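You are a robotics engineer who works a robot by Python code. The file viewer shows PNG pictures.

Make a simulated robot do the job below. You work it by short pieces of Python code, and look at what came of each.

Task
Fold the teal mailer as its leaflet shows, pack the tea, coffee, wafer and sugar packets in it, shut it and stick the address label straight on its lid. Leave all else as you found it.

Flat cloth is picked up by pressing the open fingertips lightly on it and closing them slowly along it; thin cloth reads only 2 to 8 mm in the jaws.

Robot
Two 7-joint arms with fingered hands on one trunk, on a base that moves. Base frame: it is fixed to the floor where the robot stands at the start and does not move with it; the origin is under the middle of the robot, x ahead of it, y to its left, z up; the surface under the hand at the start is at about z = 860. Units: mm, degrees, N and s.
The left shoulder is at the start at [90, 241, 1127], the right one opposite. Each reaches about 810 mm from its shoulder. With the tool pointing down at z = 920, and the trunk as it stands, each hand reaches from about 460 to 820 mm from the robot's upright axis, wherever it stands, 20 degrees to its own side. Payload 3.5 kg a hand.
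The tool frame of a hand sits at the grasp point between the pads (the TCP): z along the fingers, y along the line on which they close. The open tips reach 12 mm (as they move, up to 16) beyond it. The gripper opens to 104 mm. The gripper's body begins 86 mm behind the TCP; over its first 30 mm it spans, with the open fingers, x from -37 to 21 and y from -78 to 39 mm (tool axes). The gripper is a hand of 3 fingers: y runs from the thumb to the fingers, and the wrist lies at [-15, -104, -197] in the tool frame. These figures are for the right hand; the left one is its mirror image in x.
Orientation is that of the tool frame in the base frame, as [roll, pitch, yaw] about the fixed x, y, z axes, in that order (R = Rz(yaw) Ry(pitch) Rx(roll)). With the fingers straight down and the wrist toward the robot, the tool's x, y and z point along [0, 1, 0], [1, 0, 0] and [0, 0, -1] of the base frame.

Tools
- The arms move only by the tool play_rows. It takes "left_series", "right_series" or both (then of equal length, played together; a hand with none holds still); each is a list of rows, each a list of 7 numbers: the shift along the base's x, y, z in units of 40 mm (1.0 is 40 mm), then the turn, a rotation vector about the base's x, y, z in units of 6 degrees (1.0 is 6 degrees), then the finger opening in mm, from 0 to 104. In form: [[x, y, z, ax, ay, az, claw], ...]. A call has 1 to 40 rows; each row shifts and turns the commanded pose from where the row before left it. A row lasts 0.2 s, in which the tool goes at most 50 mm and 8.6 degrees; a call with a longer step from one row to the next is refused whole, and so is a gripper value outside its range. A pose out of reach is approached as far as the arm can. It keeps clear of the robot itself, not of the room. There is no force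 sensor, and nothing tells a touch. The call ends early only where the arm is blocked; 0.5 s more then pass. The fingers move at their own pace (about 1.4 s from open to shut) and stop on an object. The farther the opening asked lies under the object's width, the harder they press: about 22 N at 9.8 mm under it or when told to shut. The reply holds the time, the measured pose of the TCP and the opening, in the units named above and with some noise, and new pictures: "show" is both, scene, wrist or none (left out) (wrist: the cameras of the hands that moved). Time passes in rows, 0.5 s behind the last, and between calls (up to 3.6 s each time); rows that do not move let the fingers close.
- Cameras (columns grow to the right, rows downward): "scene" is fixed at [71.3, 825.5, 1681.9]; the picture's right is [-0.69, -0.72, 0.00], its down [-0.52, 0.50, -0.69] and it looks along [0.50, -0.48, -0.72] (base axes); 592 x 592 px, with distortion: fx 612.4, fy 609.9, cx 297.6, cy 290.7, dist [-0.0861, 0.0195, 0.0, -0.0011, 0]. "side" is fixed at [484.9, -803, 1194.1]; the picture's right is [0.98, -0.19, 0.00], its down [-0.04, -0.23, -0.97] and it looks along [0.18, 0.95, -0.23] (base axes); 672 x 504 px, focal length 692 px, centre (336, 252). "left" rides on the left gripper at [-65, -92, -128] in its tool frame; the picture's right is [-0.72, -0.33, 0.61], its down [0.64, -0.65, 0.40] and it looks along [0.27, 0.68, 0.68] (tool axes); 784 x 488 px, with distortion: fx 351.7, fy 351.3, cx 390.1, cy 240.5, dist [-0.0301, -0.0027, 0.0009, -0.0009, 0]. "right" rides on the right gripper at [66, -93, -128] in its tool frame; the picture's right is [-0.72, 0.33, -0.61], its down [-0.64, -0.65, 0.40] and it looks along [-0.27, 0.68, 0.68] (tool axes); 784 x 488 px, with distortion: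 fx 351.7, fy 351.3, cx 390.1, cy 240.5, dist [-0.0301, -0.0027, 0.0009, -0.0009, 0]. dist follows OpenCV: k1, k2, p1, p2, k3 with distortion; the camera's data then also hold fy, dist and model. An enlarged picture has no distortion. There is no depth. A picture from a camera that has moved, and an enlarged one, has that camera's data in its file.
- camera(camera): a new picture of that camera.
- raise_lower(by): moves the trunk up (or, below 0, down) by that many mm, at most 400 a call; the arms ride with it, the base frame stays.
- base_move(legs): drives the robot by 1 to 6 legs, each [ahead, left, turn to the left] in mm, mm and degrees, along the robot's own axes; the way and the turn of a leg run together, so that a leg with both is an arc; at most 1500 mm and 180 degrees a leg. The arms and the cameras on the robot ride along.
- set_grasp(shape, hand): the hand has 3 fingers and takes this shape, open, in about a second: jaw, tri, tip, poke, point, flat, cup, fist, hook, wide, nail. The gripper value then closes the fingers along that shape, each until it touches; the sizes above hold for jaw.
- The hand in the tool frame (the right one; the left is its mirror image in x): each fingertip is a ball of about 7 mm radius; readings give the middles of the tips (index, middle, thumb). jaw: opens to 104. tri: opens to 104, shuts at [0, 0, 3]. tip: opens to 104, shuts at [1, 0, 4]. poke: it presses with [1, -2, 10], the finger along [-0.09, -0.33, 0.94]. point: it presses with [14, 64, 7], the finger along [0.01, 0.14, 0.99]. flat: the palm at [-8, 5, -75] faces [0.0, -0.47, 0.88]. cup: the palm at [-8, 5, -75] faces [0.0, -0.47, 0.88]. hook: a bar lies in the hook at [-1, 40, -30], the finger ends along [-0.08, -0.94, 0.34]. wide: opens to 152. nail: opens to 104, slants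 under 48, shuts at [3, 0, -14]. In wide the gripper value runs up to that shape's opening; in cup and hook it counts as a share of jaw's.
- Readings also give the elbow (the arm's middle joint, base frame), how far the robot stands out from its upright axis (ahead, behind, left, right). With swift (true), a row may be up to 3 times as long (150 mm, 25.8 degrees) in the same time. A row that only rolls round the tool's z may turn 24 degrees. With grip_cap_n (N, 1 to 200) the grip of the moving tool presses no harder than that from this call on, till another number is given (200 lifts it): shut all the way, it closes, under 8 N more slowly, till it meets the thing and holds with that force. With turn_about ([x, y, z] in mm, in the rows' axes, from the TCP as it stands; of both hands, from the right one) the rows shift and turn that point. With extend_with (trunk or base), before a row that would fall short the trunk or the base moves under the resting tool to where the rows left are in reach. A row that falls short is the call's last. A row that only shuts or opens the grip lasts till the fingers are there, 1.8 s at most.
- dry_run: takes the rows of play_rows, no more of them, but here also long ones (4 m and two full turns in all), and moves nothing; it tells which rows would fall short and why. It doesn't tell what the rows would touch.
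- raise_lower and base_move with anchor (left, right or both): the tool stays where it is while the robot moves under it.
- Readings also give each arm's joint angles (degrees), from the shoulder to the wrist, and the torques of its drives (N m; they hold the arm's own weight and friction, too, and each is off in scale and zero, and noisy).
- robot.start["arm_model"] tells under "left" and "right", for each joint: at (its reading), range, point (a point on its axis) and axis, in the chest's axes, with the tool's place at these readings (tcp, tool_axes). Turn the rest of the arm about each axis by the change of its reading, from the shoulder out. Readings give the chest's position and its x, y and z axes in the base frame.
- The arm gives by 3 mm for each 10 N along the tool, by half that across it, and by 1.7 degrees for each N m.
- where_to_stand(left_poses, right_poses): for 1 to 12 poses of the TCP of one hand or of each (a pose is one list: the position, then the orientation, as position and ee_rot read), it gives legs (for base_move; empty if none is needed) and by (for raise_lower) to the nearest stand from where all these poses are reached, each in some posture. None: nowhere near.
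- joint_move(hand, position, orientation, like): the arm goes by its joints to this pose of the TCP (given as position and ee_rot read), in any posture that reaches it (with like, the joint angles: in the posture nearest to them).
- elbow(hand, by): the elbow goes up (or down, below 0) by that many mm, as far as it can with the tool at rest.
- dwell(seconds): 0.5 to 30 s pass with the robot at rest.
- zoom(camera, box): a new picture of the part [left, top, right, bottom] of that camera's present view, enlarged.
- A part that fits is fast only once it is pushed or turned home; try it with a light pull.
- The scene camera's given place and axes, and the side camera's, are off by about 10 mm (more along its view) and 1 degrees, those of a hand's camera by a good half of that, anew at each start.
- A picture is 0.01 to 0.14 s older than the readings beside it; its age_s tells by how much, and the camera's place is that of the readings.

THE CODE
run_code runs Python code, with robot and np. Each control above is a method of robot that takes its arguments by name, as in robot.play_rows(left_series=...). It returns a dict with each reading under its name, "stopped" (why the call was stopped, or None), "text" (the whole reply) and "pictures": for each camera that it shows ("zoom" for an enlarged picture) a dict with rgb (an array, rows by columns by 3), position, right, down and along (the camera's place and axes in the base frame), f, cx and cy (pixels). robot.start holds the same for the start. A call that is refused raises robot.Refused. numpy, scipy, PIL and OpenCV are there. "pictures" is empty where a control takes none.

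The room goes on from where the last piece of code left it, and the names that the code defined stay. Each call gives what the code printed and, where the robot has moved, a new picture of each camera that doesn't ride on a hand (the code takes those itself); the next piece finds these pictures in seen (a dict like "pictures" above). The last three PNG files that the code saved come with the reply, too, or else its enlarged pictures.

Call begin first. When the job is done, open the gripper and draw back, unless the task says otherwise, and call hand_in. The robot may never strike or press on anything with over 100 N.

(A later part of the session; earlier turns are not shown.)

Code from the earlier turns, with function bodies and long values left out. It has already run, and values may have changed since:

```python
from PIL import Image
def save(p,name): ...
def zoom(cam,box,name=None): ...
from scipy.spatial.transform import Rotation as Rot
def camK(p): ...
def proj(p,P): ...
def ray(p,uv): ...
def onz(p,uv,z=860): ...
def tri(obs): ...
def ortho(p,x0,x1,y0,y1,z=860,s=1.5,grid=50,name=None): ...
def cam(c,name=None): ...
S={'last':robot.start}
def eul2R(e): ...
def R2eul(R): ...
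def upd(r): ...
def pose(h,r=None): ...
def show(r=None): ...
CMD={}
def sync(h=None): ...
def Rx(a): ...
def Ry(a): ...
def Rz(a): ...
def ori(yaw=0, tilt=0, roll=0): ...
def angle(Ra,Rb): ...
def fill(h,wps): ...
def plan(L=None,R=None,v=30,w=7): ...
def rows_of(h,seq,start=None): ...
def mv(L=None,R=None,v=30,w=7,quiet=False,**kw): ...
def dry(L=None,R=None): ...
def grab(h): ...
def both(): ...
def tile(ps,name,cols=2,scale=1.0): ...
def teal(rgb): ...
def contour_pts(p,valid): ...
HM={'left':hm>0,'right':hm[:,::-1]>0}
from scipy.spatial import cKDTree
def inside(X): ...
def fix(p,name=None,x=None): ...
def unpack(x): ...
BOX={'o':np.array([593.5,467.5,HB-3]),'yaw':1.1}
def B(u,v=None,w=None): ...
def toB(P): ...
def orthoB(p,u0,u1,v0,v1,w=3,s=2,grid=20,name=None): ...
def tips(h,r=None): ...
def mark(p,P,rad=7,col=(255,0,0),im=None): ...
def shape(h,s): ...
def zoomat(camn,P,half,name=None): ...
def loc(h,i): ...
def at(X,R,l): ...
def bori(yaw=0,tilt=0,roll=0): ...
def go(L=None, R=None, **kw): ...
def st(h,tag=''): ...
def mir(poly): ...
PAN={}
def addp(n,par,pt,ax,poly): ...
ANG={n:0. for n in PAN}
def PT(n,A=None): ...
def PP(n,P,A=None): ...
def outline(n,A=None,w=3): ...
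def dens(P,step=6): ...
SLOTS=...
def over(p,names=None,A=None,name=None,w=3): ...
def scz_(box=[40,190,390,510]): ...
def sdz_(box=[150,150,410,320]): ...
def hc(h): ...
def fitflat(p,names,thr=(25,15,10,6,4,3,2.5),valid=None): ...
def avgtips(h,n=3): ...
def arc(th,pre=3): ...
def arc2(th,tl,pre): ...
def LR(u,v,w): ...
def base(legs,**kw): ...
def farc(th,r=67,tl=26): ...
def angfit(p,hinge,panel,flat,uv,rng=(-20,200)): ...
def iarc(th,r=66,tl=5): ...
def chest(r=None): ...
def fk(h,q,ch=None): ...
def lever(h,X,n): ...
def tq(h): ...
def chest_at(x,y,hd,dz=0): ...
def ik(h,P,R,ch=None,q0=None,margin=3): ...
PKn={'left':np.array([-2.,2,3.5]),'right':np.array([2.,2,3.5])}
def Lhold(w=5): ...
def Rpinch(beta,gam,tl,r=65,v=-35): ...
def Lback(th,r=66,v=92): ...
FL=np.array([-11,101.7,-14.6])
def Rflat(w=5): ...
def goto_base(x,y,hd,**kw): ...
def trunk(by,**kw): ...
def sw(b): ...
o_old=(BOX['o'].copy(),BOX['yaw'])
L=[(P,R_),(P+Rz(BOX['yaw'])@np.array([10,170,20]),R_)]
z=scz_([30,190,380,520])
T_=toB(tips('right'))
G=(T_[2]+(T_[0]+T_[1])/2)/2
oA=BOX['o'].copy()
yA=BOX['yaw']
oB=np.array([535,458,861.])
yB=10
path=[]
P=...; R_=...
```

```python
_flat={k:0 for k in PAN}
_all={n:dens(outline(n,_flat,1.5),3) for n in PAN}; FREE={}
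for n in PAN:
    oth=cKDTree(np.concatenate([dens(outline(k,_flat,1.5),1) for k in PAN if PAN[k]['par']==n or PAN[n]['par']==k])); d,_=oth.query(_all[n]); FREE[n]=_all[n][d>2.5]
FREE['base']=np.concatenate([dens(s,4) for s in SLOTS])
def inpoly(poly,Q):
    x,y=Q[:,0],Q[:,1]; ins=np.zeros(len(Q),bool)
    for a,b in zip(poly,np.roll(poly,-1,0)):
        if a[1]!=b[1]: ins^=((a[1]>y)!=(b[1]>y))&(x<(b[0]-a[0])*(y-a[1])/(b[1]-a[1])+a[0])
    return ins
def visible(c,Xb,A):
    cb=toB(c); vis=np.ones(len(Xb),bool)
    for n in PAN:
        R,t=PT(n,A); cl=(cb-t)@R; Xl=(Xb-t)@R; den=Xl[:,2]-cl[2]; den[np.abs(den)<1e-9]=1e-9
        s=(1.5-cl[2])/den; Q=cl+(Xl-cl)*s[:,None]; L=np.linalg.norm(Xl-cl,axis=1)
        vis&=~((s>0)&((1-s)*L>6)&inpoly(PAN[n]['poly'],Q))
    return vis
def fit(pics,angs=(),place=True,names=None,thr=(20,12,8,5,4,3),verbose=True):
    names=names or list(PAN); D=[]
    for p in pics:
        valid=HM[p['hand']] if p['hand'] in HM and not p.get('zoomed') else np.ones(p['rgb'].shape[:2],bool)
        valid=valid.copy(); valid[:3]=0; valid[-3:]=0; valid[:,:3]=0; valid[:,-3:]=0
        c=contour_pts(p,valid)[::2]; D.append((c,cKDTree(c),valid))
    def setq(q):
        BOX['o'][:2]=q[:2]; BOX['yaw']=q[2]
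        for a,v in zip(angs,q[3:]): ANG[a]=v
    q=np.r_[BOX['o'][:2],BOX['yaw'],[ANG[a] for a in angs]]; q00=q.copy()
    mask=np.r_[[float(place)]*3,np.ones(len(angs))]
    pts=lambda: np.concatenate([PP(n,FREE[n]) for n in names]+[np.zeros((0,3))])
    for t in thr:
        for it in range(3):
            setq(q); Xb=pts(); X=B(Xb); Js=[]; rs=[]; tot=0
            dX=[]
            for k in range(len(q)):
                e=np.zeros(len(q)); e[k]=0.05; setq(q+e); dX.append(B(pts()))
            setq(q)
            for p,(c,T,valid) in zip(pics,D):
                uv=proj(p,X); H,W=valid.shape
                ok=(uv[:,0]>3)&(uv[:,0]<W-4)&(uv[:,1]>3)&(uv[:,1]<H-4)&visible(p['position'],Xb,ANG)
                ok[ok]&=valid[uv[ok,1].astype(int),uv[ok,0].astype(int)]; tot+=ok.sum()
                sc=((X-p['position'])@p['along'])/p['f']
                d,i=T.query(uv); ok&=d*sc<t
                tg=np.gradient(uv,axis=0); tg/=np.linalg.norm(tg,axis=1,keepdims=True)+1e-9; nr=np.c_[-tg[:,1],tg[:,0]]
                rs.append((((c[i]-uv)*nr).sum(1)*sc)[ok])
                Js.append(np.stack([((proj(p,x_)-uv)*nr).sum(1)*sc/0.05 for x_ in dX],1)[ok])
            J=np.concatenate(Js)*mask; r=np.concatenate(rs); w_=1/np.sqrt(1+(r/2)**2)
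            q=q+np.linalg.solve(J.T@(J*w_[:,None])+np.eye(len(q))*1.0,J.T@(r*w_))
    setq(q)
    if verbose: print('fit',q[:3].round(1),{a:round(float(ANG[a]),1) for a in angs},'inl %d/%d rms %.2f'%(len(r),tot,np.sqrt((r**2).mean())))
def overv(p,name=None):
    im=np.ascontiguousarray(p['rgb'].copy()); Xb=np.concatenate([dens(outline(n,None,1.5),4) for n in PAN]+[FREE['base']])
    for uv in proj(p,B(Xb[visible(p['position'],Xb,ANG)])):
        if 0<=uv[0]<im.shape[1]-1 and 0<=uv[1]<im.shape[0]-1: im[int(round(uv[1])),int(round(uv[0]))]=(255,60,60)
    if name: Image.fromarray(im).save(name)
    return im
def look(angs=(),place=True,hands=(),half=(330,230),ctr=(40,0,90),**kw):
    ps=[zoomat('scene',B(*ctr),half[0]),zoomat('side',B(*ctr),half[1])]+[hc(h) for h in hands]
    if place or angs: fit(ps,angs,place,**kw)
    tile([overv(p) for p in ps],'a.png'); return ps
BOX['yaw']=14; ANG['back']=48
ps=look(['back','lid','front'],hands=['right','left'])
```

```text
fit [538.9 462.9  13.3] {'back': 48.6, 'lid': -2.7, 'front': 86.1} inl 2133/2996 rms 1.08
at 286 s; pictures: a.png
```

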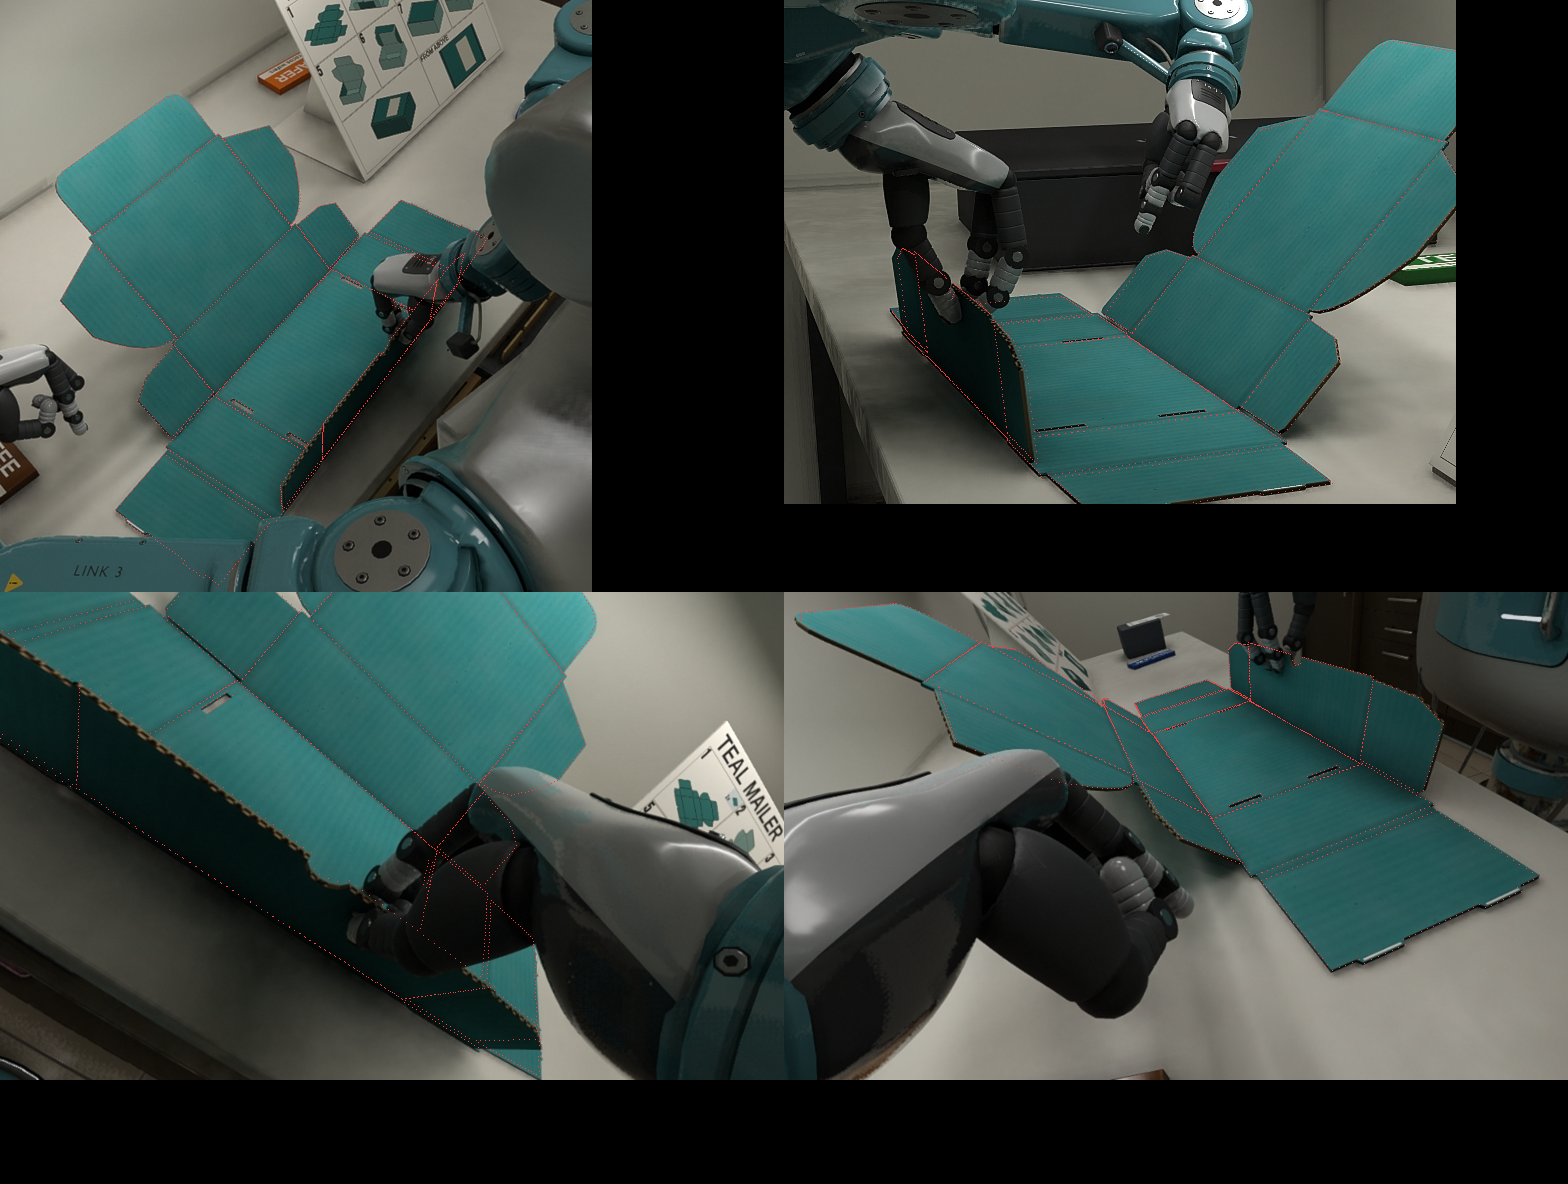

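```python
def chest_at(x,y,hd,dz=48):
    tl=np.radians(np.interp(dz,[0,48,200],[11.26,8.6,0])); off=np.interp(dz,[0,48,200],[70,54,0])
    C0=np.array([[np.cos(tl),0,-np.sin(tl)],[0,1,0],[np.sin(tl),0,np.cos(tl)]]).T
    return np.array([x,y,0])+Rz(hd)@np.array([off,0,1131+dz]),Rz(hd)@C0
def rotv(a): return Rot.from_rotvec(np.radians(a)*(Rz(BOX['yaw'])@[0,1,0])).as_matrix()
def Lback(th,r=66,v=92,lean=None,off=9):
    t=np.radians(th); lean=np.interp(th,[45,90,125],[57,22,0]) if lean is None else lean
    R_=rotv(lean)@bori(-95,20,0)
    return (at(B(76.5+r*np.cos(t)+off*np.sin(t),v,1.5+r*np.sin(t)-off*np.cos(t)),R_,PKn['left']),R_)
def Rflat(w=5,u=30,v=10):
    R_=bori(0,-10); return (at(B(u,v,w),R_,FL),R_)
def stands(Ls,Rs,cands,top=6):
    out=[]
    for stand in cands:
        ch=chest_at(*stand); worst=0; mm=1e3; info=[]
        for h,Ps in (('left',Ls),('right',Rs)):
            q=np.array([70,35,-55,95,65,-85,20.])
            for P,R_ in Ps:
                q,e,pts=ik(h,P,R_,ch,q); worst=max(worst,e); mm=min(mm,q[3]-10,144-q[3],115+q[5]+5); info.append((h[0],q.round(0).tolist(),pts[3].round(0).tolist()))
        out.append((round(worst),-round(mm),stand,info))
    out.sort(key=lambda a:(a[0]>1,a[0] if a[0]>1 else a[1]))
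    for o in out[:top]: print(o[0],-o[1],o[2])
    for i in out[0][3]: print('   ',i)
Ls=[Lback(46,110,off=18),Lback(70,90),Lback(90),Lback(125)]
stands(Ls,[Rflat(),Rflat(100)],[(x,y,hd,48) for x in (60,85,110) for y in (440,490,540) for hd in (-25,-15,-5) if x<466-0.155*y-265])
```

```text
0 17 (85, 540, -25, 48)
0 16 (85, 490, -25, 48)
0 13 (110, 440, -25, 48)
0 13 (110, 540, -25, 48)
0 12 (110, 490, -25, 48)
0 8 (110, 490, -15, 48)
    ('l', [57.0, 41.0, -32.0, 40.0, 125.0, -95.0, -39.0], [508.0, 813.0, 1037.0])
    ('l', [40.0, 55.0, -26.0, 82.0, 124.0, -73.0, -35.0], [461.0, 896.0, 1034.0])
    ('l', [29.0, 63.0, -23.0, 101.0, 117.0, -58.0, -38.0], [434.0, 933.0, 1047.0])
    ('l', [18.0, 75.0, -23.0, 125.0, 96.0, -35.0, -31.0], [413.0, 970.0, 1091.0])
    ('r', [65.0, 4.0, -78.0, 107.0, 37.0, -92.0, 53.0], [284.0, 191.0, 1011.0])
    ('r', [73.0, -0.0, -68.0, 110.0, 46.0, -103.0, 54.0], [313.0, 200.0, 1055.0])
at 286 s; pictures: none, as the robot has not moved
```

```python
mv(R=[(None,None,50)],quiet=True)
sync('left')
L=[(CMD['left']['p']+[-10,10,80],None),([470,850,1100],ori(-45,10))]
R=[(CMD['right']['p']+[15,-15,55],None),([510,330,1030],ori(10,-3))]
print(dry(L,R)[:300]); mv(L,R)
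goto_base(90,510,-22); shape('right','flat'); show()
ps=look(['back','lid','front'],hands=['right','left'])
```

```text
every row is in reach
left fingertips at the last pose, as now bent (base frame): [[467.0, 849.0, 1095.0], [467.0, 864.0, 1144.0], [457.0, 855.0, 1138.0]]
right fingertips at the last pose, as now bent (base frame): [[541.0, 342.0, 1023.0], [544.0, 325.0, 1023.0], [478.0, 325.0, 1028.0]]
left [ 469.6  849.3 1098.4] err [-0.4 -0.7 -1.6] aerr 0.2 gap 0.2 q [99.3, 112.6, -71.0, 120.0, 125.5, -67.3, -34.3]
right [ 509.4  330.6 1030. ] err [-0.6  0.6  0. ] aerr 0.2 gap 49.4 q [112.2, 41.4, -91.5, 135.7, 68.9, -83.3, 83.7]
base [92.6, 509.1, -21.5] None
left [559.6, 767.5, 1098.9] [169.9, 0.0, 26.4] gap 0.2 poke q [99.3, 112.5, -71.0, 120.0, 125.5, -67.3, -34.3] elb [268.0, 1007.4, 1186.2]
right [432.2, 260.5, 1029.8] [-176.8, 0.0, 81.3] gap 95.9 flat q [112.2, 41.5, -91.6, 135.7, 68.9, -83.3, 83.7] elb [225.7, 4.0, 1232.0]
t 293.6 base [92.6, 509.0, -21.5] chest [139.0, 488.7, 1181.4] stopped None
fit [538.3 463.   13.3] {'back': 48.9, 'lid': -2.8, 'front': 86.5} inl 2226/2980 rms 1.00
at 294 s; pictures: scene, side, a.png
```

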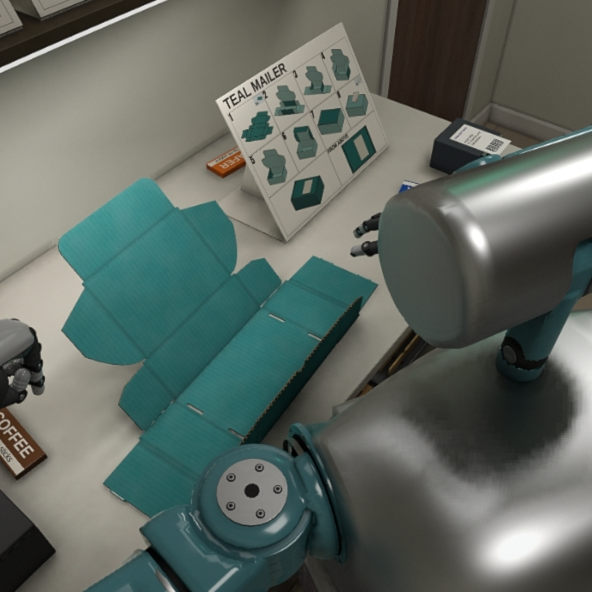

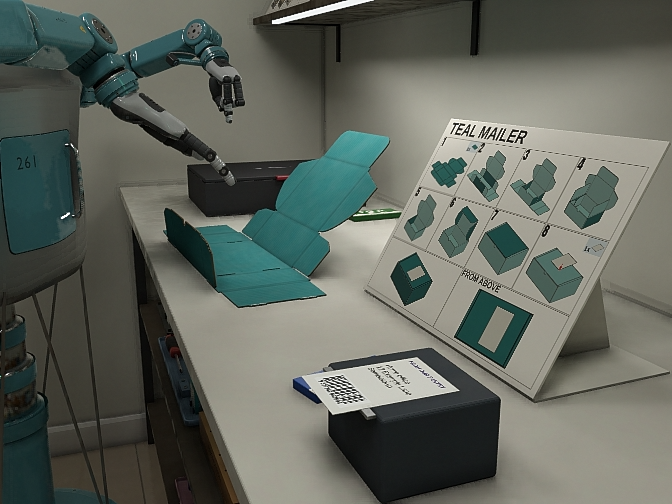

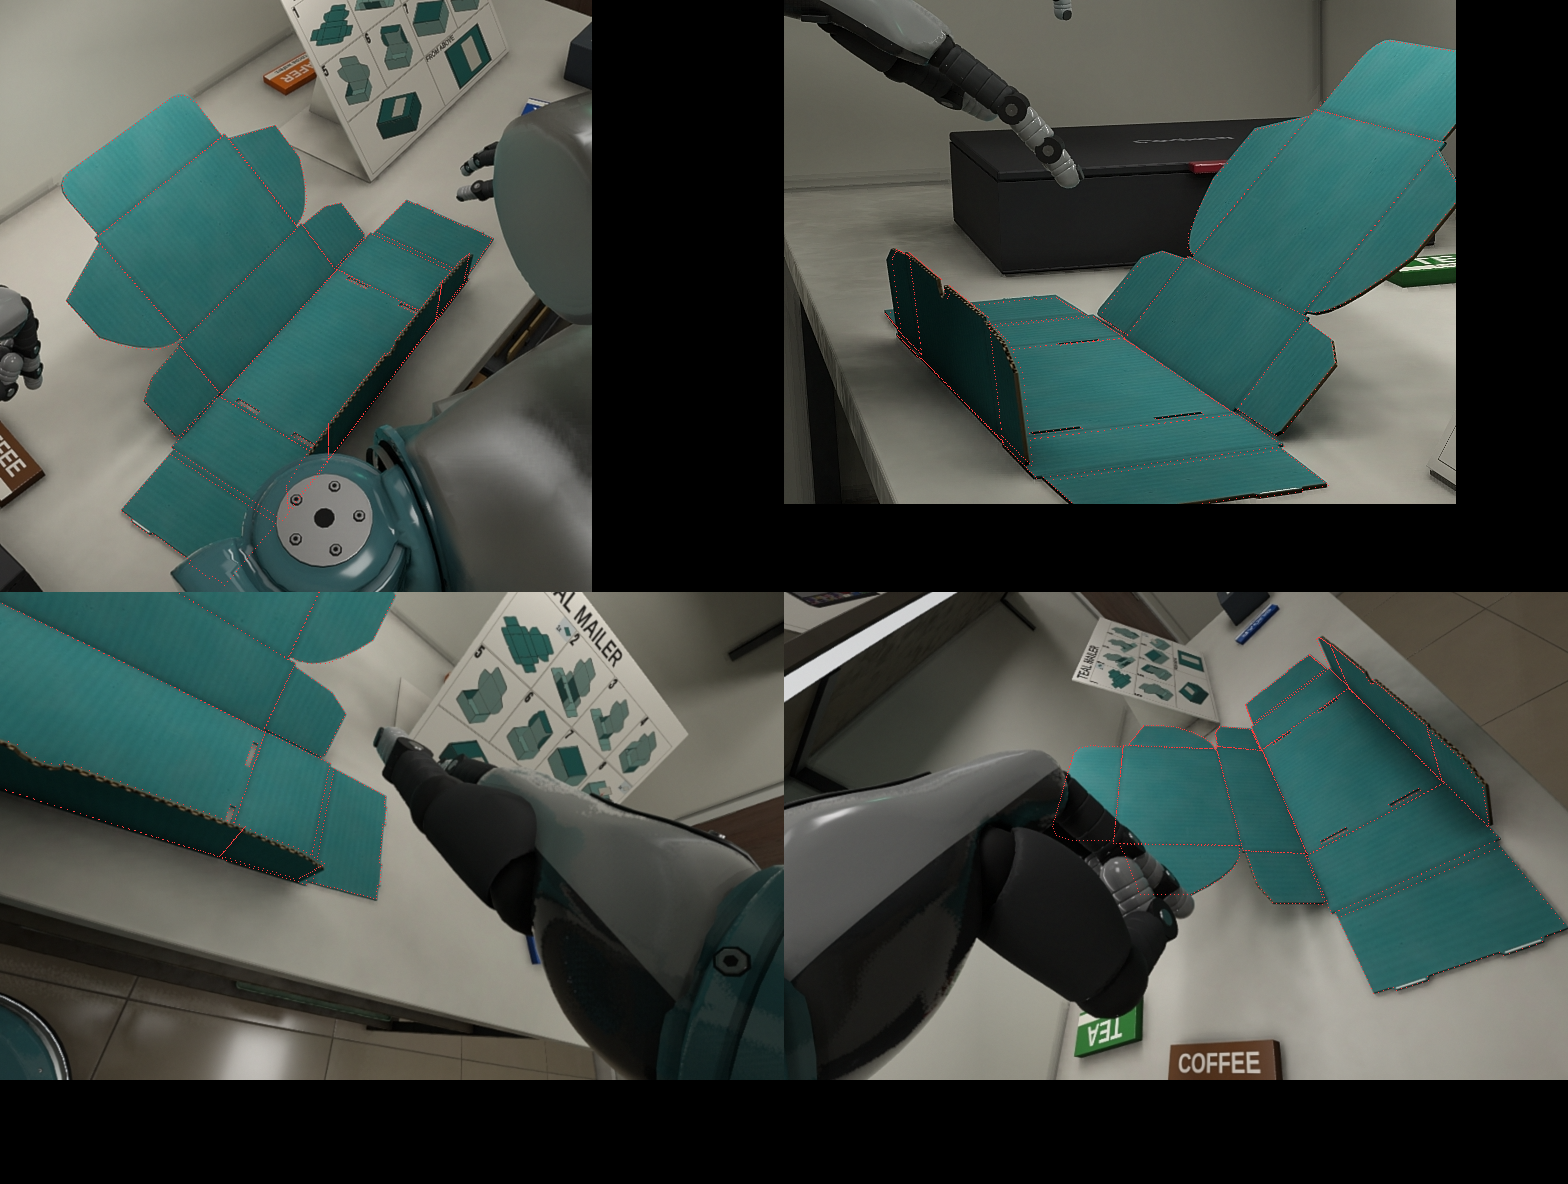

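```python
def chain(tag,pts,rs,step=7):
    out=[]
    for a,b,ra,rb in zip(pts,pts[1:],rs,rs[1:]):
        a=np.array(a,float);b=np.array(b,float);k=max(1,int(np.linalg.norm(b-a)/step))
        out+=[(tag,a+(b-a)*j/k,ra+(rb-ra)*j/k) for j in range(k+1)]
    return out
BODY=chain('palm',[(-14,-38,-115),(-14,-7,-98),(-14,23,-82)],[23,18,14])+chain('palm',[(0,-38,-115),(6,-7,-98),(10,21,-80)],[22,17,13])\
    +chain('wrist',[(-10,-66,-135),(-12,-85,-165),(-15,-104,-197)],[33,38,46],15)+chain('cam',[(66,-93,-128),(62,-98,-140),(15,-85,-160)],[18,16,9],10)
def handmodel(s,g=0):
    TB=(0,-34,-86); MB=(-16,35,-78); IB=(10,26,-72)
    curl=chain('mid',[MB,(-13,34,-30),(-10,5,-28),(-9,-4,-46)],[9,9,8,7])
    def T(pts): return chain('thumb',pts[:-1],[15,11,9.5])+chain('thumb',[pts[-2],(np.array(pts[-2])+pts[-1])/2],[9,8])+[('Ttip',np.array(pts[-1],float),7.5)]
    def F(tag,pts): return chain(tag,pts[:-1],[9,9,8])+chain(tag,[pts[-2],(np.array(pts[-2])+pts[-1])/2],[8,7])+[(tag[0].upper()+'tip',np.array(pts[-1],float),7)]
    li=lambda a,b,s_: [np.array(x,float)*(1-s_)+np.array(y,float)*s_ for x,y in zip(a,b)]
    if s in('jaw','tip','tri'):
        s_=g/104
        m=T(li([TB,(0,-30,-47),(0,-19,-16),(0,-7,3)],[TB,(0,-45,-51),(0,-52,-16),(0,-59,2.6)],s_))+F('idx',li([IB,(8,15,-35),(7,8,-12),(6,6,4)],[IB,(8,43,-37),(7,50,-14),(6,58,4)],s_))
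        m+=curl if s=='tip' else F('mid',li([MB,(-14,33,-29),(-12,17,-5),(-11,5,3)],[MB,(-14,64,-41),(-12,64,-12),(-11,58.5,3.7)],s_))
    elif s=='nail':
        s_=g/42
        m=T(li([TB,(0,-42,-52),(1,-28,-18),(2,-7,-14)],[TB,(0,-45,-52),(1,-49,-17),(1,-28.5,-15)],s_))+F('idx',li([IB,(7,38,-36),(5,20,-19),(3,4,-13)],[IB,(6,47,-44),(3,41,-21),(1,28,-13.5)],s_))+curl
    elif s=='poke': m=T([TB,(5,-42,-51),(9,-14,-28),(11,1,-39)])+F('idx',[IB,(6,12,-40),(4,6,-13),(2,2,3.5)])+curl
    elif s=='flat': m=T([(15,-25,-90),(28,10,-66),(38,35,-52),(45,52,-44)])+F('idx',[IB,(10,60,-46),(9,78,-29),(9,91,-19)])+F('mid',[MB,(-14,70,-48),(-12,88,-27),(-11,101.7,-14.6)])
    elif s=='point': m=T([TB,(10,-17,-62),(16,15,-40),(19,34,-27)])+F('idx',[IB,(12,52,-48),(13,61,-23),(14,68,-2)])+curl
    elif s=='wide': m=T([TB,(0,-55,-58),(0,-71,-32),(0,-83,-14)])+F('idx',[IB,(8,62,-55),(7,76,-32),(6,81,-14)])+F('mid',[MB,(-14,76,-60),(-12,83,-30),(-11,82,-12)])
    return m+BODY
def segd(poly,Q):
    d=np.full(len(Q),1e9)
    for a,b in zip(poly,np.roll(poly,-1,0)):
        t=np.clip((Q-a)@(b-a)/((b-a)@(b-a)),0,1); d=np.minimum(d,np.linalg.norm(Q-a-t[:,None]*(b-a),axis=1))
    return d
LEAF=np.array([[733,214,861],[877,249,1126],[962,-163,1125],[818,-197,861.]])
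def clear(h,PR,s=None,g=None,A=None,lim=8,skip=()):
    s=s or S['last'][h+'_shape']; g=CMD[h]['g'] if g is None else g
    m=handmodel(s,g); C=np.array([x[1] for x in m])*([-1,1,1] if h=='left' else 1); r=np.array([x[2] for x in m]); tags=np.array([x[0] for x in m])
    W=PR[0]+C@PR[1].T; Xb=toB(W); res={}
    def add(n,d):
        for tg in set(tags[d<lim]): res[(str(tg),n)]=round(float(d[tags==tg].min()),0)
    AA=dict(ANG); AA.update(A or {})
    for n in PAN:
        if n in skip: continue
        R,t=PT(n,AA); Xl=(Xb-t)@R; ins=inpoly(PAN[n]['poly'],Xl); e=np.where(ins,0,segd(PAN[n]['poly'],Xl[:,:2]))
        add(n,np.hypot(e,Xl[:,2]-1.5)-1.5-r)
    add('table',np.where(W[:,0]>466-0.155*W[:,1]-r,W[:,2]-861-r,99))
    Xc=(W-[500,850,861])@Rz(9); add('case',np.linalg.norm(np.maximum(np.maximum(-Xc,Xc-[420,300,97]),0),axis=1)-r-10)
    e1=(LEAF[3]-LEAF[0]); l1=np.linalg.norm(e1); e1/=l1; e2=LEAF[1]-LEAF[0]; l2=np.linalg.norm(e2); e2/=l2; Xl=(W-LEAF[0])@np.array([e1,e2,np.cross(e1,e2)]).T
    add('leaflet',np.linalg.norm(np.maximum(np.maximum(-Xl,Xl-[l1,l2,0]),0),axis=1)-r-10)
    return ' '.join('%s-%s:%d'%(a,b,v) for (a,b),v in sorted(res.items(),key=lambda kv:kv[1]))
for a in [(47,105,92,None,22),(47,105,92,None,9),(60,95,92,None,9),(75,80,92,None,9),(90,66,92,None,9),(110,66,92,None,9),(128,66,92,None,9)]:
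    print(a,clear('left',Lback(*a),A={'back':a[0],'lid':0}))
for th in (49,110,125,130): print(th,clear('right',Rflat(10),A={'back':th,'lid':0}))
print(S['last']['right_fingertips'])
```

```text
(47, 105, 92, None, 22) 
(47, 105, 92, None, 9) thumb-dustL:-1 Itip-lid:1 thumb-lid:2 idx-lid:2 Ttip-lid:2 Ttip-dustL:2 palm-lid:7 palm-dustL:7
(60, 95, 92, None, 9) Itip-lid:1 thumb-dustL:1 thumb-lid:3 idx-lid:3 Ttip-lid:4 Ttip-dustL:4
(75, 80, 92, None, 9) Itip-back:1 Itip-lid:1 thumb-dustL:2 idx-lid:3 thumb-lid:4 idx-back:6 Ttip-lid:6 Ttip-dustL:6
(90, 66, 92, None, 9) Itip-back:1 idx-back:3 thumb-dustL:3 idx-lid:5 thumb-lid:6 thumb-back:7
(110, 66, 92, None, 9) Itip-back:1 idx-back:4 idx-lid:6 thumb-dustL:6
(128, 66, 92, None, 9) Itip-back:1 idx-back:5 idx-lid:7
49 Mtip-base:0 Mtip-table:3 thumb-front:4 Itip-base:6 mid-base:7
110 Mtip-base:0 Mtip-table:3 thumb-front:4 Itip-base:6 mid-base:7
125 Mtip-base:0 wrist-tuck:3 Mtip-table:3 thumb-front:4 Itip-base:6 mid-base:7
130 wrist-tuck:-22 Mtip-base:0 Mtip-table:3 thumb-front:4 Itip-base:6 mid-base:7
[[10.8, 93.5, -22.0], [-10.3, 103.8, -16.9], [47.4, 53.6, -46.0]]
at 294 s; pictures: none, as the robot has not moved
```

```python
FL=loc('right',1); PKn['left']=loc('left',0)
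R=[Rflat(130,10),Rflat(40,32),Rflat(16,32)]
P,R_=Lback(47,105,92,60,22); dv=Rz(BOX['yaw'])@np.array([0,1.,0])
L=[(P+dv*130+[-20,0,90],Rot.from_rotvec(Rot.from_matrix(R_@CMD['left']['R'].T).as_rotvec()*0.6).as_matrix()@CMD['left']['R']),(P+dv*125+[0,0,25],R_)]
for x_ in L: print(clear('left',x_,lim=30))
print(dry(L=L+[(P,R_),Lback(60,95),Lback(90),Lback(126)],R=None)[:400]); print(dry(R=R)[:200])
```

```text
wrist-case:-15 mid-dustL:26
every row is in reach
left fingertips at the last pose, as now bent (base frame): [[559.0, 563.0, 922.0], [567.0, 584.0, 968.0], [554.0, 581.0, 962.0]]
every row is in reach
right fingertips at the last pose, as now bent (base frame): [[553.0, 499.0, 884.0], [566.0, 480.0, 877.0], [509.0, 527.0, 915.0]]
at 294 s; pictures: scene, side
```

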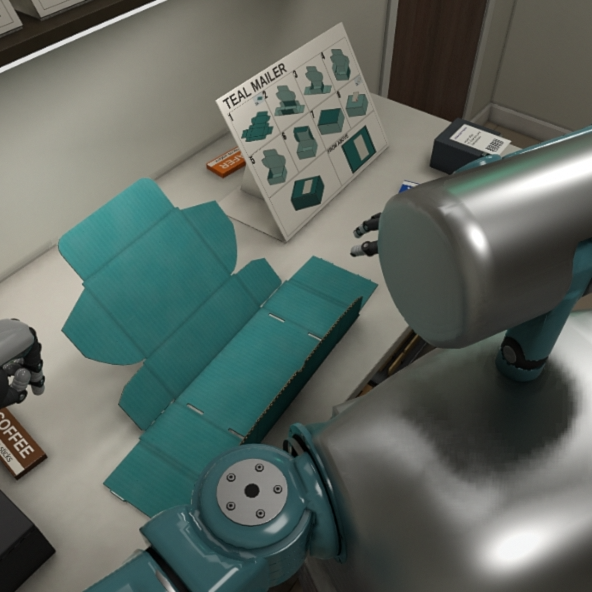

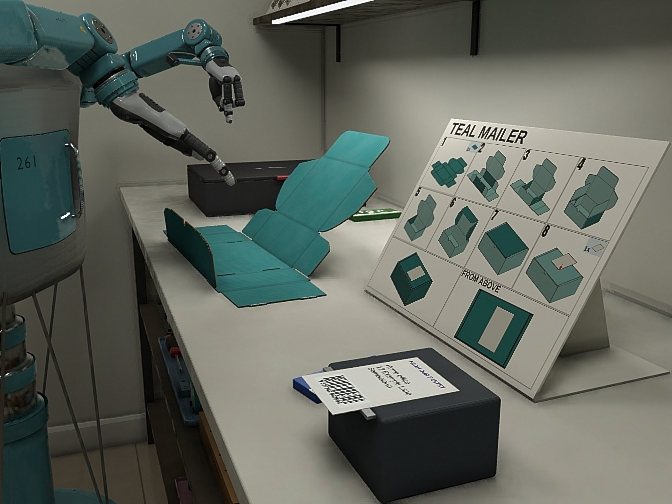

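```python
_HM={}
def hm_arr(h,s,g):
    k=(h,s,round(g))
    if k not in _HM:
        m=handmodel(s,g); _HM[k]=(np.array([x[1] for x in m])*([-1,1,1] if h=='left' else 1),np.array([x[2] for x in m]),np.array([x[0] for x in m]))
    return _HM[k]
def dists(h,PR,s,g,A=None,names=None):
    C,r,tags=hm_arr(h,s,g); W=PR[0]+C@PR[1].T; Xb=toB(W); AA=dict(ANG); AA.update(A or {}); out={}
    for n in (names or PAN):
        R,t=PT(n,AA); Xl=(Xb-t)@R; ins=inpoly(PAN[n]['poly'],Xl); e=np.where(ins,0,segd(PAN[n]['poly'],Xl[:,:2]))
        out[n]=(np.hypot(e,Xl[:,2]-1.5)-1.5-r).min()
    out['table']=(W[:,2]-861-r).min()
    Xc=(W-[500,850,861])@Rz(9); out['case']=(np.linalg.norm(np.maximum(np.maximum(-Xc,Xc-[420,300,97]),0),axis=1)-r).min()-10
    return out
def Lp(u,v,w,lean,tilt,yaw):
    R_=rotv(lean)@bori(yaw,tilt,0); return (at(B(u,v,w),R_,PKn['left']),R_)
rng=np.random.default_rng(0)
sh=fk('left',S['last']['left_joint angles'])[2][1]
def score(x,v):
    PR=Lp(x[0],v,*x[1:]); d=dists('left',PR,'poke',0,names=['lid','dustL','ebL','back','sideL','inL'])
    wr=PR[0]+PR[1]@[15,-104,-197]
    return min(min(d[k] for k in d if k not in('case','table')),d['case']-12,d['table']-10,(560-np.linalg.norm(wr-sh))/2)
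x=np.array([165,70,60,20,-95.]); WAY=[]
for v in [92,115,140,165,190,215]:
    x0_=x.copy(); best=score(x,v)
    for i in range(250):
        y=x+rng.normal(size=5)*[5,5,3,3,3]*0.7
        if np.any(np.abs(y-x0_)>[22,22,12,10,10]) or y[2]>70: continue
        s_=score(y,v)
        if s_>best: x,best=y,s_
        if best>14: break
    WAY.append((v,x.copy())); print(v,x,round(best,1))
```

```text
92 [163.7  49.2  52.5  29.1 -86.3] 14.1
115 [162.9  43.2  50.1  21.9 -81.3] 15.8
140 [154.   32.   50.6  16.2 -78.6] 15.1
165 [148.8  36.1  53.2  12.3 -76.4] 14.2
190 [151.1  42.6  48.6  12.7 -75. ] 15.3
215 [147.2  46.2  50.   13.  -69.9] 14.6
at 294 s; pictures: none, as the robot has not moved
```

```python
ent=[Lp(147,225,130,35,12,-65),Lp(147,215,60,48,13,-70),Lp(151,190,43,49,13,-75),Lp(149,165,37,52,13,-77),Lp(154,140,35,51,16,-79),Lp(162,115,43,50,21,-82),Lp(163,92,50,52,25,-86)]
for e in ent: print(clear('left',e,lim=18))
print(dry(L=ent+[Lback(52,100),Lback(90),Lback(126)])[:300])
go(R=R); go(R=[Rflat(3,32)],v=5,quiet=True); st('right'); print(S['last']['right_fingertips'])
go(L=ent[:2],v=20); print(S['last']['left_elbow'])
zoomat('side',B(100,150,100),260,'a.png');
```

```text
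palm-dustL:16


palm-dustL:16 thumb-dustL:17
thumb-dustL:16 thumb-lid:18
every row is in reach
left fingertips at the last pose, as now bent (base frame): [[559.0, 563.0, 922.0], [567.0, 584.0, 968.0], [554.0, 581.0, 962.0]]
right [461.5 467.5 878.5] err [-1.   1.6  0.1] aerr 0.5 gap 95.9 q [95.8, 0.7, -104.8, 108.8, 54.8, -71.4, 82.4]
 right tips [[26.0, 32.7, 12.6], [35.4, 10.0, 7.1], [-10.0, 61.3, 41.2]] err [-0.2  0.7  0.3] tq [8.75, -0.25, 3.6, 0.87, -0.31, 0.07, 0.13]
[[11.2, 96.6, -23.9], [-11.6, 106.7, -19.9], [39.8, 56.6, -46.4]]
left [634.4 705.7 921.6] err [-0.6 -2.3 -0.4] aerr 0.3 gap 0.2 q [75.5, 75.8, -83.6, 74.9, 142.9, -70.8, -33.3]
[440.5, 938.5, 1141.8]
at 300 s; pictures: scene, side, a.png
```

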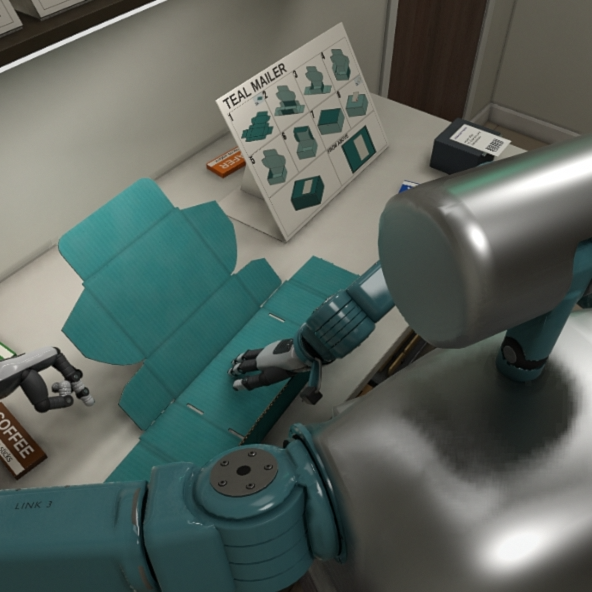

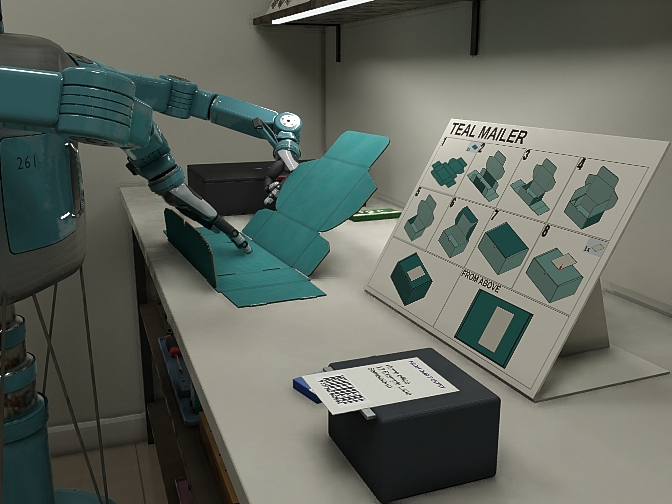

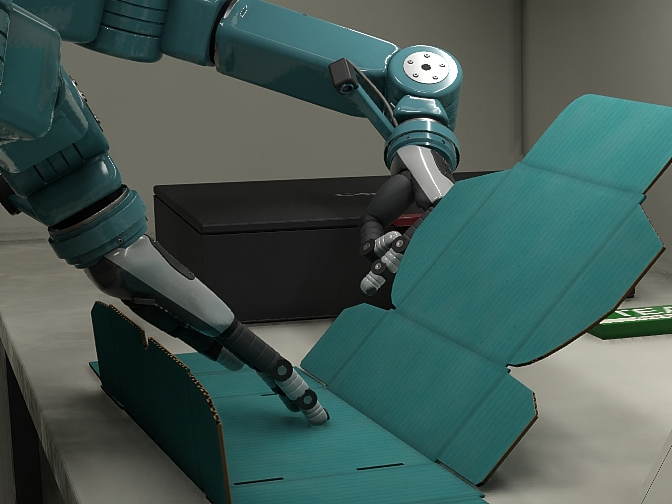

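```python
mv(R=[Rflat(-3,32)],v=5,quiet=True); st('right'); print(S['last']['right_fingertips'])
mv(L=ent[2:],v=12); st('left'); print(S['last']['left_elbow'])
ps=look(['back','lid','front'],hands=['left'])
```

```text
right tips [[26.3, 30.8, 11.3], [36.7, 8.3, 7.7], [-9.9, 59.4, 39.5]] err [ 0.6 -1.1  4.1] tq [7.48, 0.46, 2.17, 0.33, 0.34, 0.04, 0.15]
[[11.2, 96.6, -23.9], [-11.4, 107.4, -21.8], [39.8, 56.6, -46.4]]
left [677.  591.7 911. ] err [-1.9 -0.5 -0.5] aerr 0.2 gap 0.2 q [60.1, 54.9, -61.3, 57.7, 147.5, -72.4, -42.9]
 left tips [[161.1, 91.9, 49.5], [201.5, 116.5, 69.0], [189.1, 113.8, 76.9]] err [-1.9 -0.5 -0.5] tq [13.3, 7.0, 6.44, 0.74, 0.78, 0.02, 0.18]
[484.8, 862.1, 1070.3]
fit [539.  463.7  13.2] {'back': 48.8, 'lid': -2.6, 'front': 86.2} inl 1572/2293 rms 1.02
at 305 s; pictures: scene, side, a.png
```

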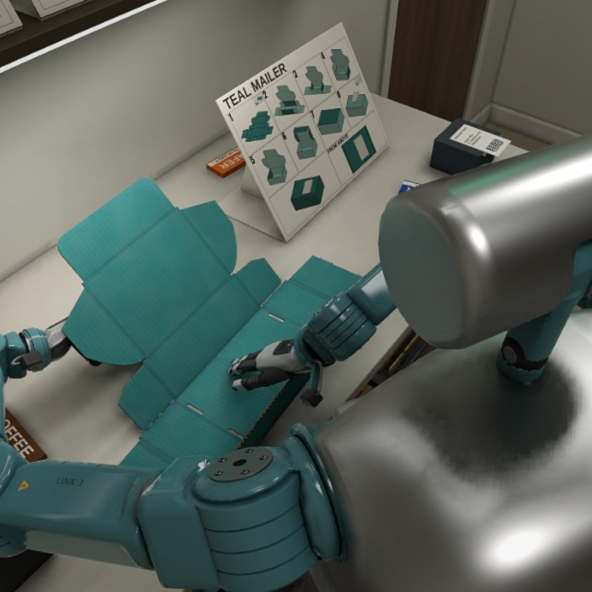

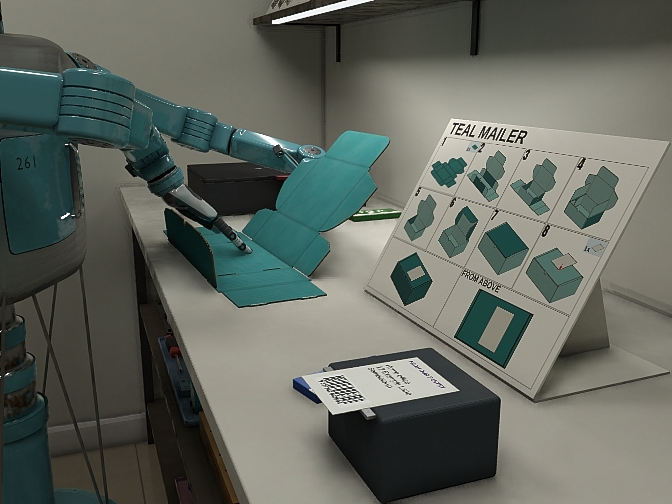

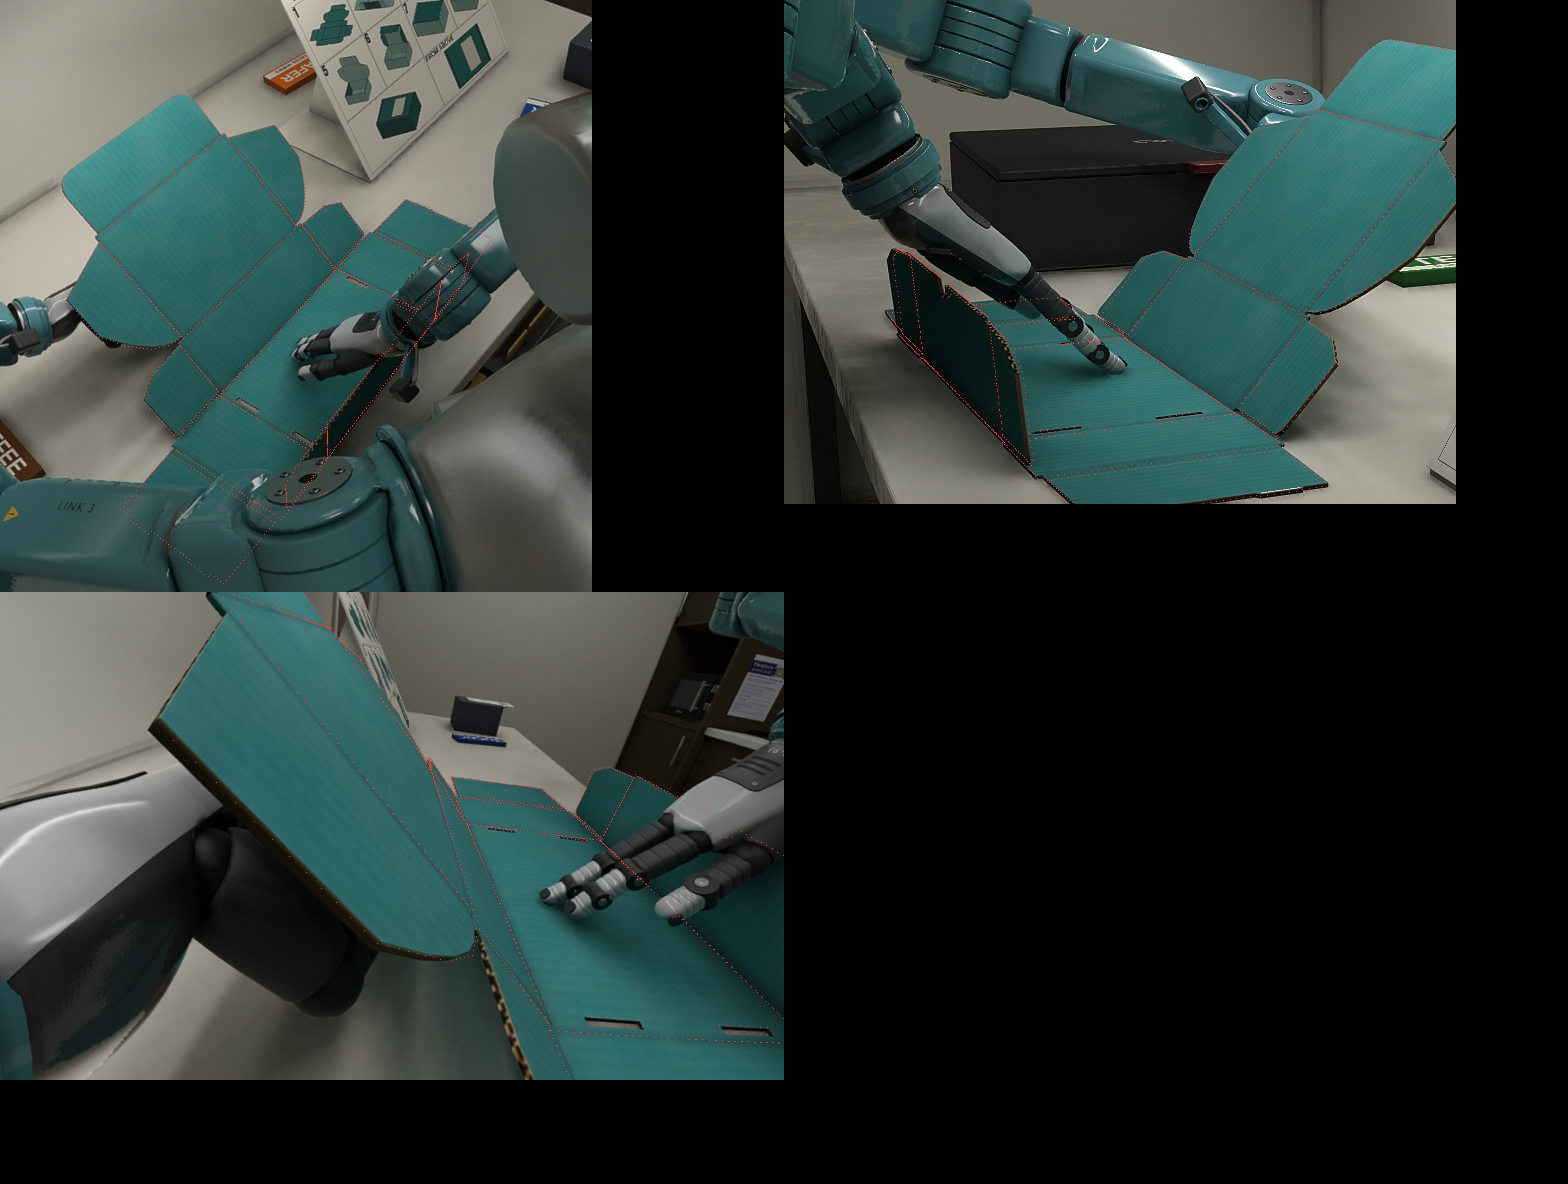

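```python
def Lback(th,r=67,v=90,off=9):
    t=np.radians(th); lean=np.interp(th,[48,90,125],[54,27,3])
    R_=rotv(lean)@bori(np.interp(th,[48,90],[-90,-95]),22,0)
    return (at(B(76.5+r*np.cos(t)+off*np.sin(t),v,1.5+r*np.sin(t)-off*np.cos(t)),R_,PKn['left']),R_)
for th in (48,55,65,90,125): print(th,clear('left',Lback(th),A={'back':max(th,49)},lim=6))
mv(R=[Rflat(-7,32)],v=5,quiet=True); st('right')
mv(L=[Lback(t) for t in np.arange(48,90.1,6)],v=12,quiet=True); st('left')
ANG['back']=88; ANG['lid']=0
ps=look(['back','lid','front'],hands=['left'])
```

```text
48 thumb-dustL:-3 thumb-lid:-1 Ttip-lid:0 Ttip-dustL:0 Itip-back:2 idx-lid:2 idx-back:3 thumb-back:4 palm-lid:4 palm-dustL:4
55 thumb-dustL:-3 thumb-lid:-1 Ttip-lid:0 Ttip-dustL:0 Itip-back:1 idx-back:2 idx-lid:2 thumb-back:4 palm-lid:5 palm-dustL:5
65 thumb-dustL:-1 Itip-back:1 thumb-lid:1 idx-back:2 Ttip-lid:3 idx-lid:3 Ttip-dustL:3 thumb-back:5 Itip-lid:6
90 Itip-back:1 idx-back:4 idx-lid:4 thumb-dustL:4 thumb-lid:6 Itip-lid:6
125 Itip-back:1 idx-back:5 idx-lid:6
 right tips [[26.8, 31.2, 7.7], [37.6, 9.4, 6.3], [-9.7, 59.7, 35.7]] err [ 1.1 -0.7  3.8] tq [6.86, -0.69, 1.9, 0.5, 1.05, 0.1, -0.02]
 left tips [[85.5, 89.2, 67.8], [117.1, 110.1, 101.4], [102.2, 109.8, 103.2]] err [-0.3 -0.4 -1.5] tq [10.48, 6.61, 7.25, 1.72, 1.12, -0.22, 0.31]
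fit [537.9 463.6  13.5] {'back': 87.0, 'lid': -0.9, 'front': 87.5} inl 1458/2225 rms 1.26
at 309 s; pictures: scene, side, a.png
```

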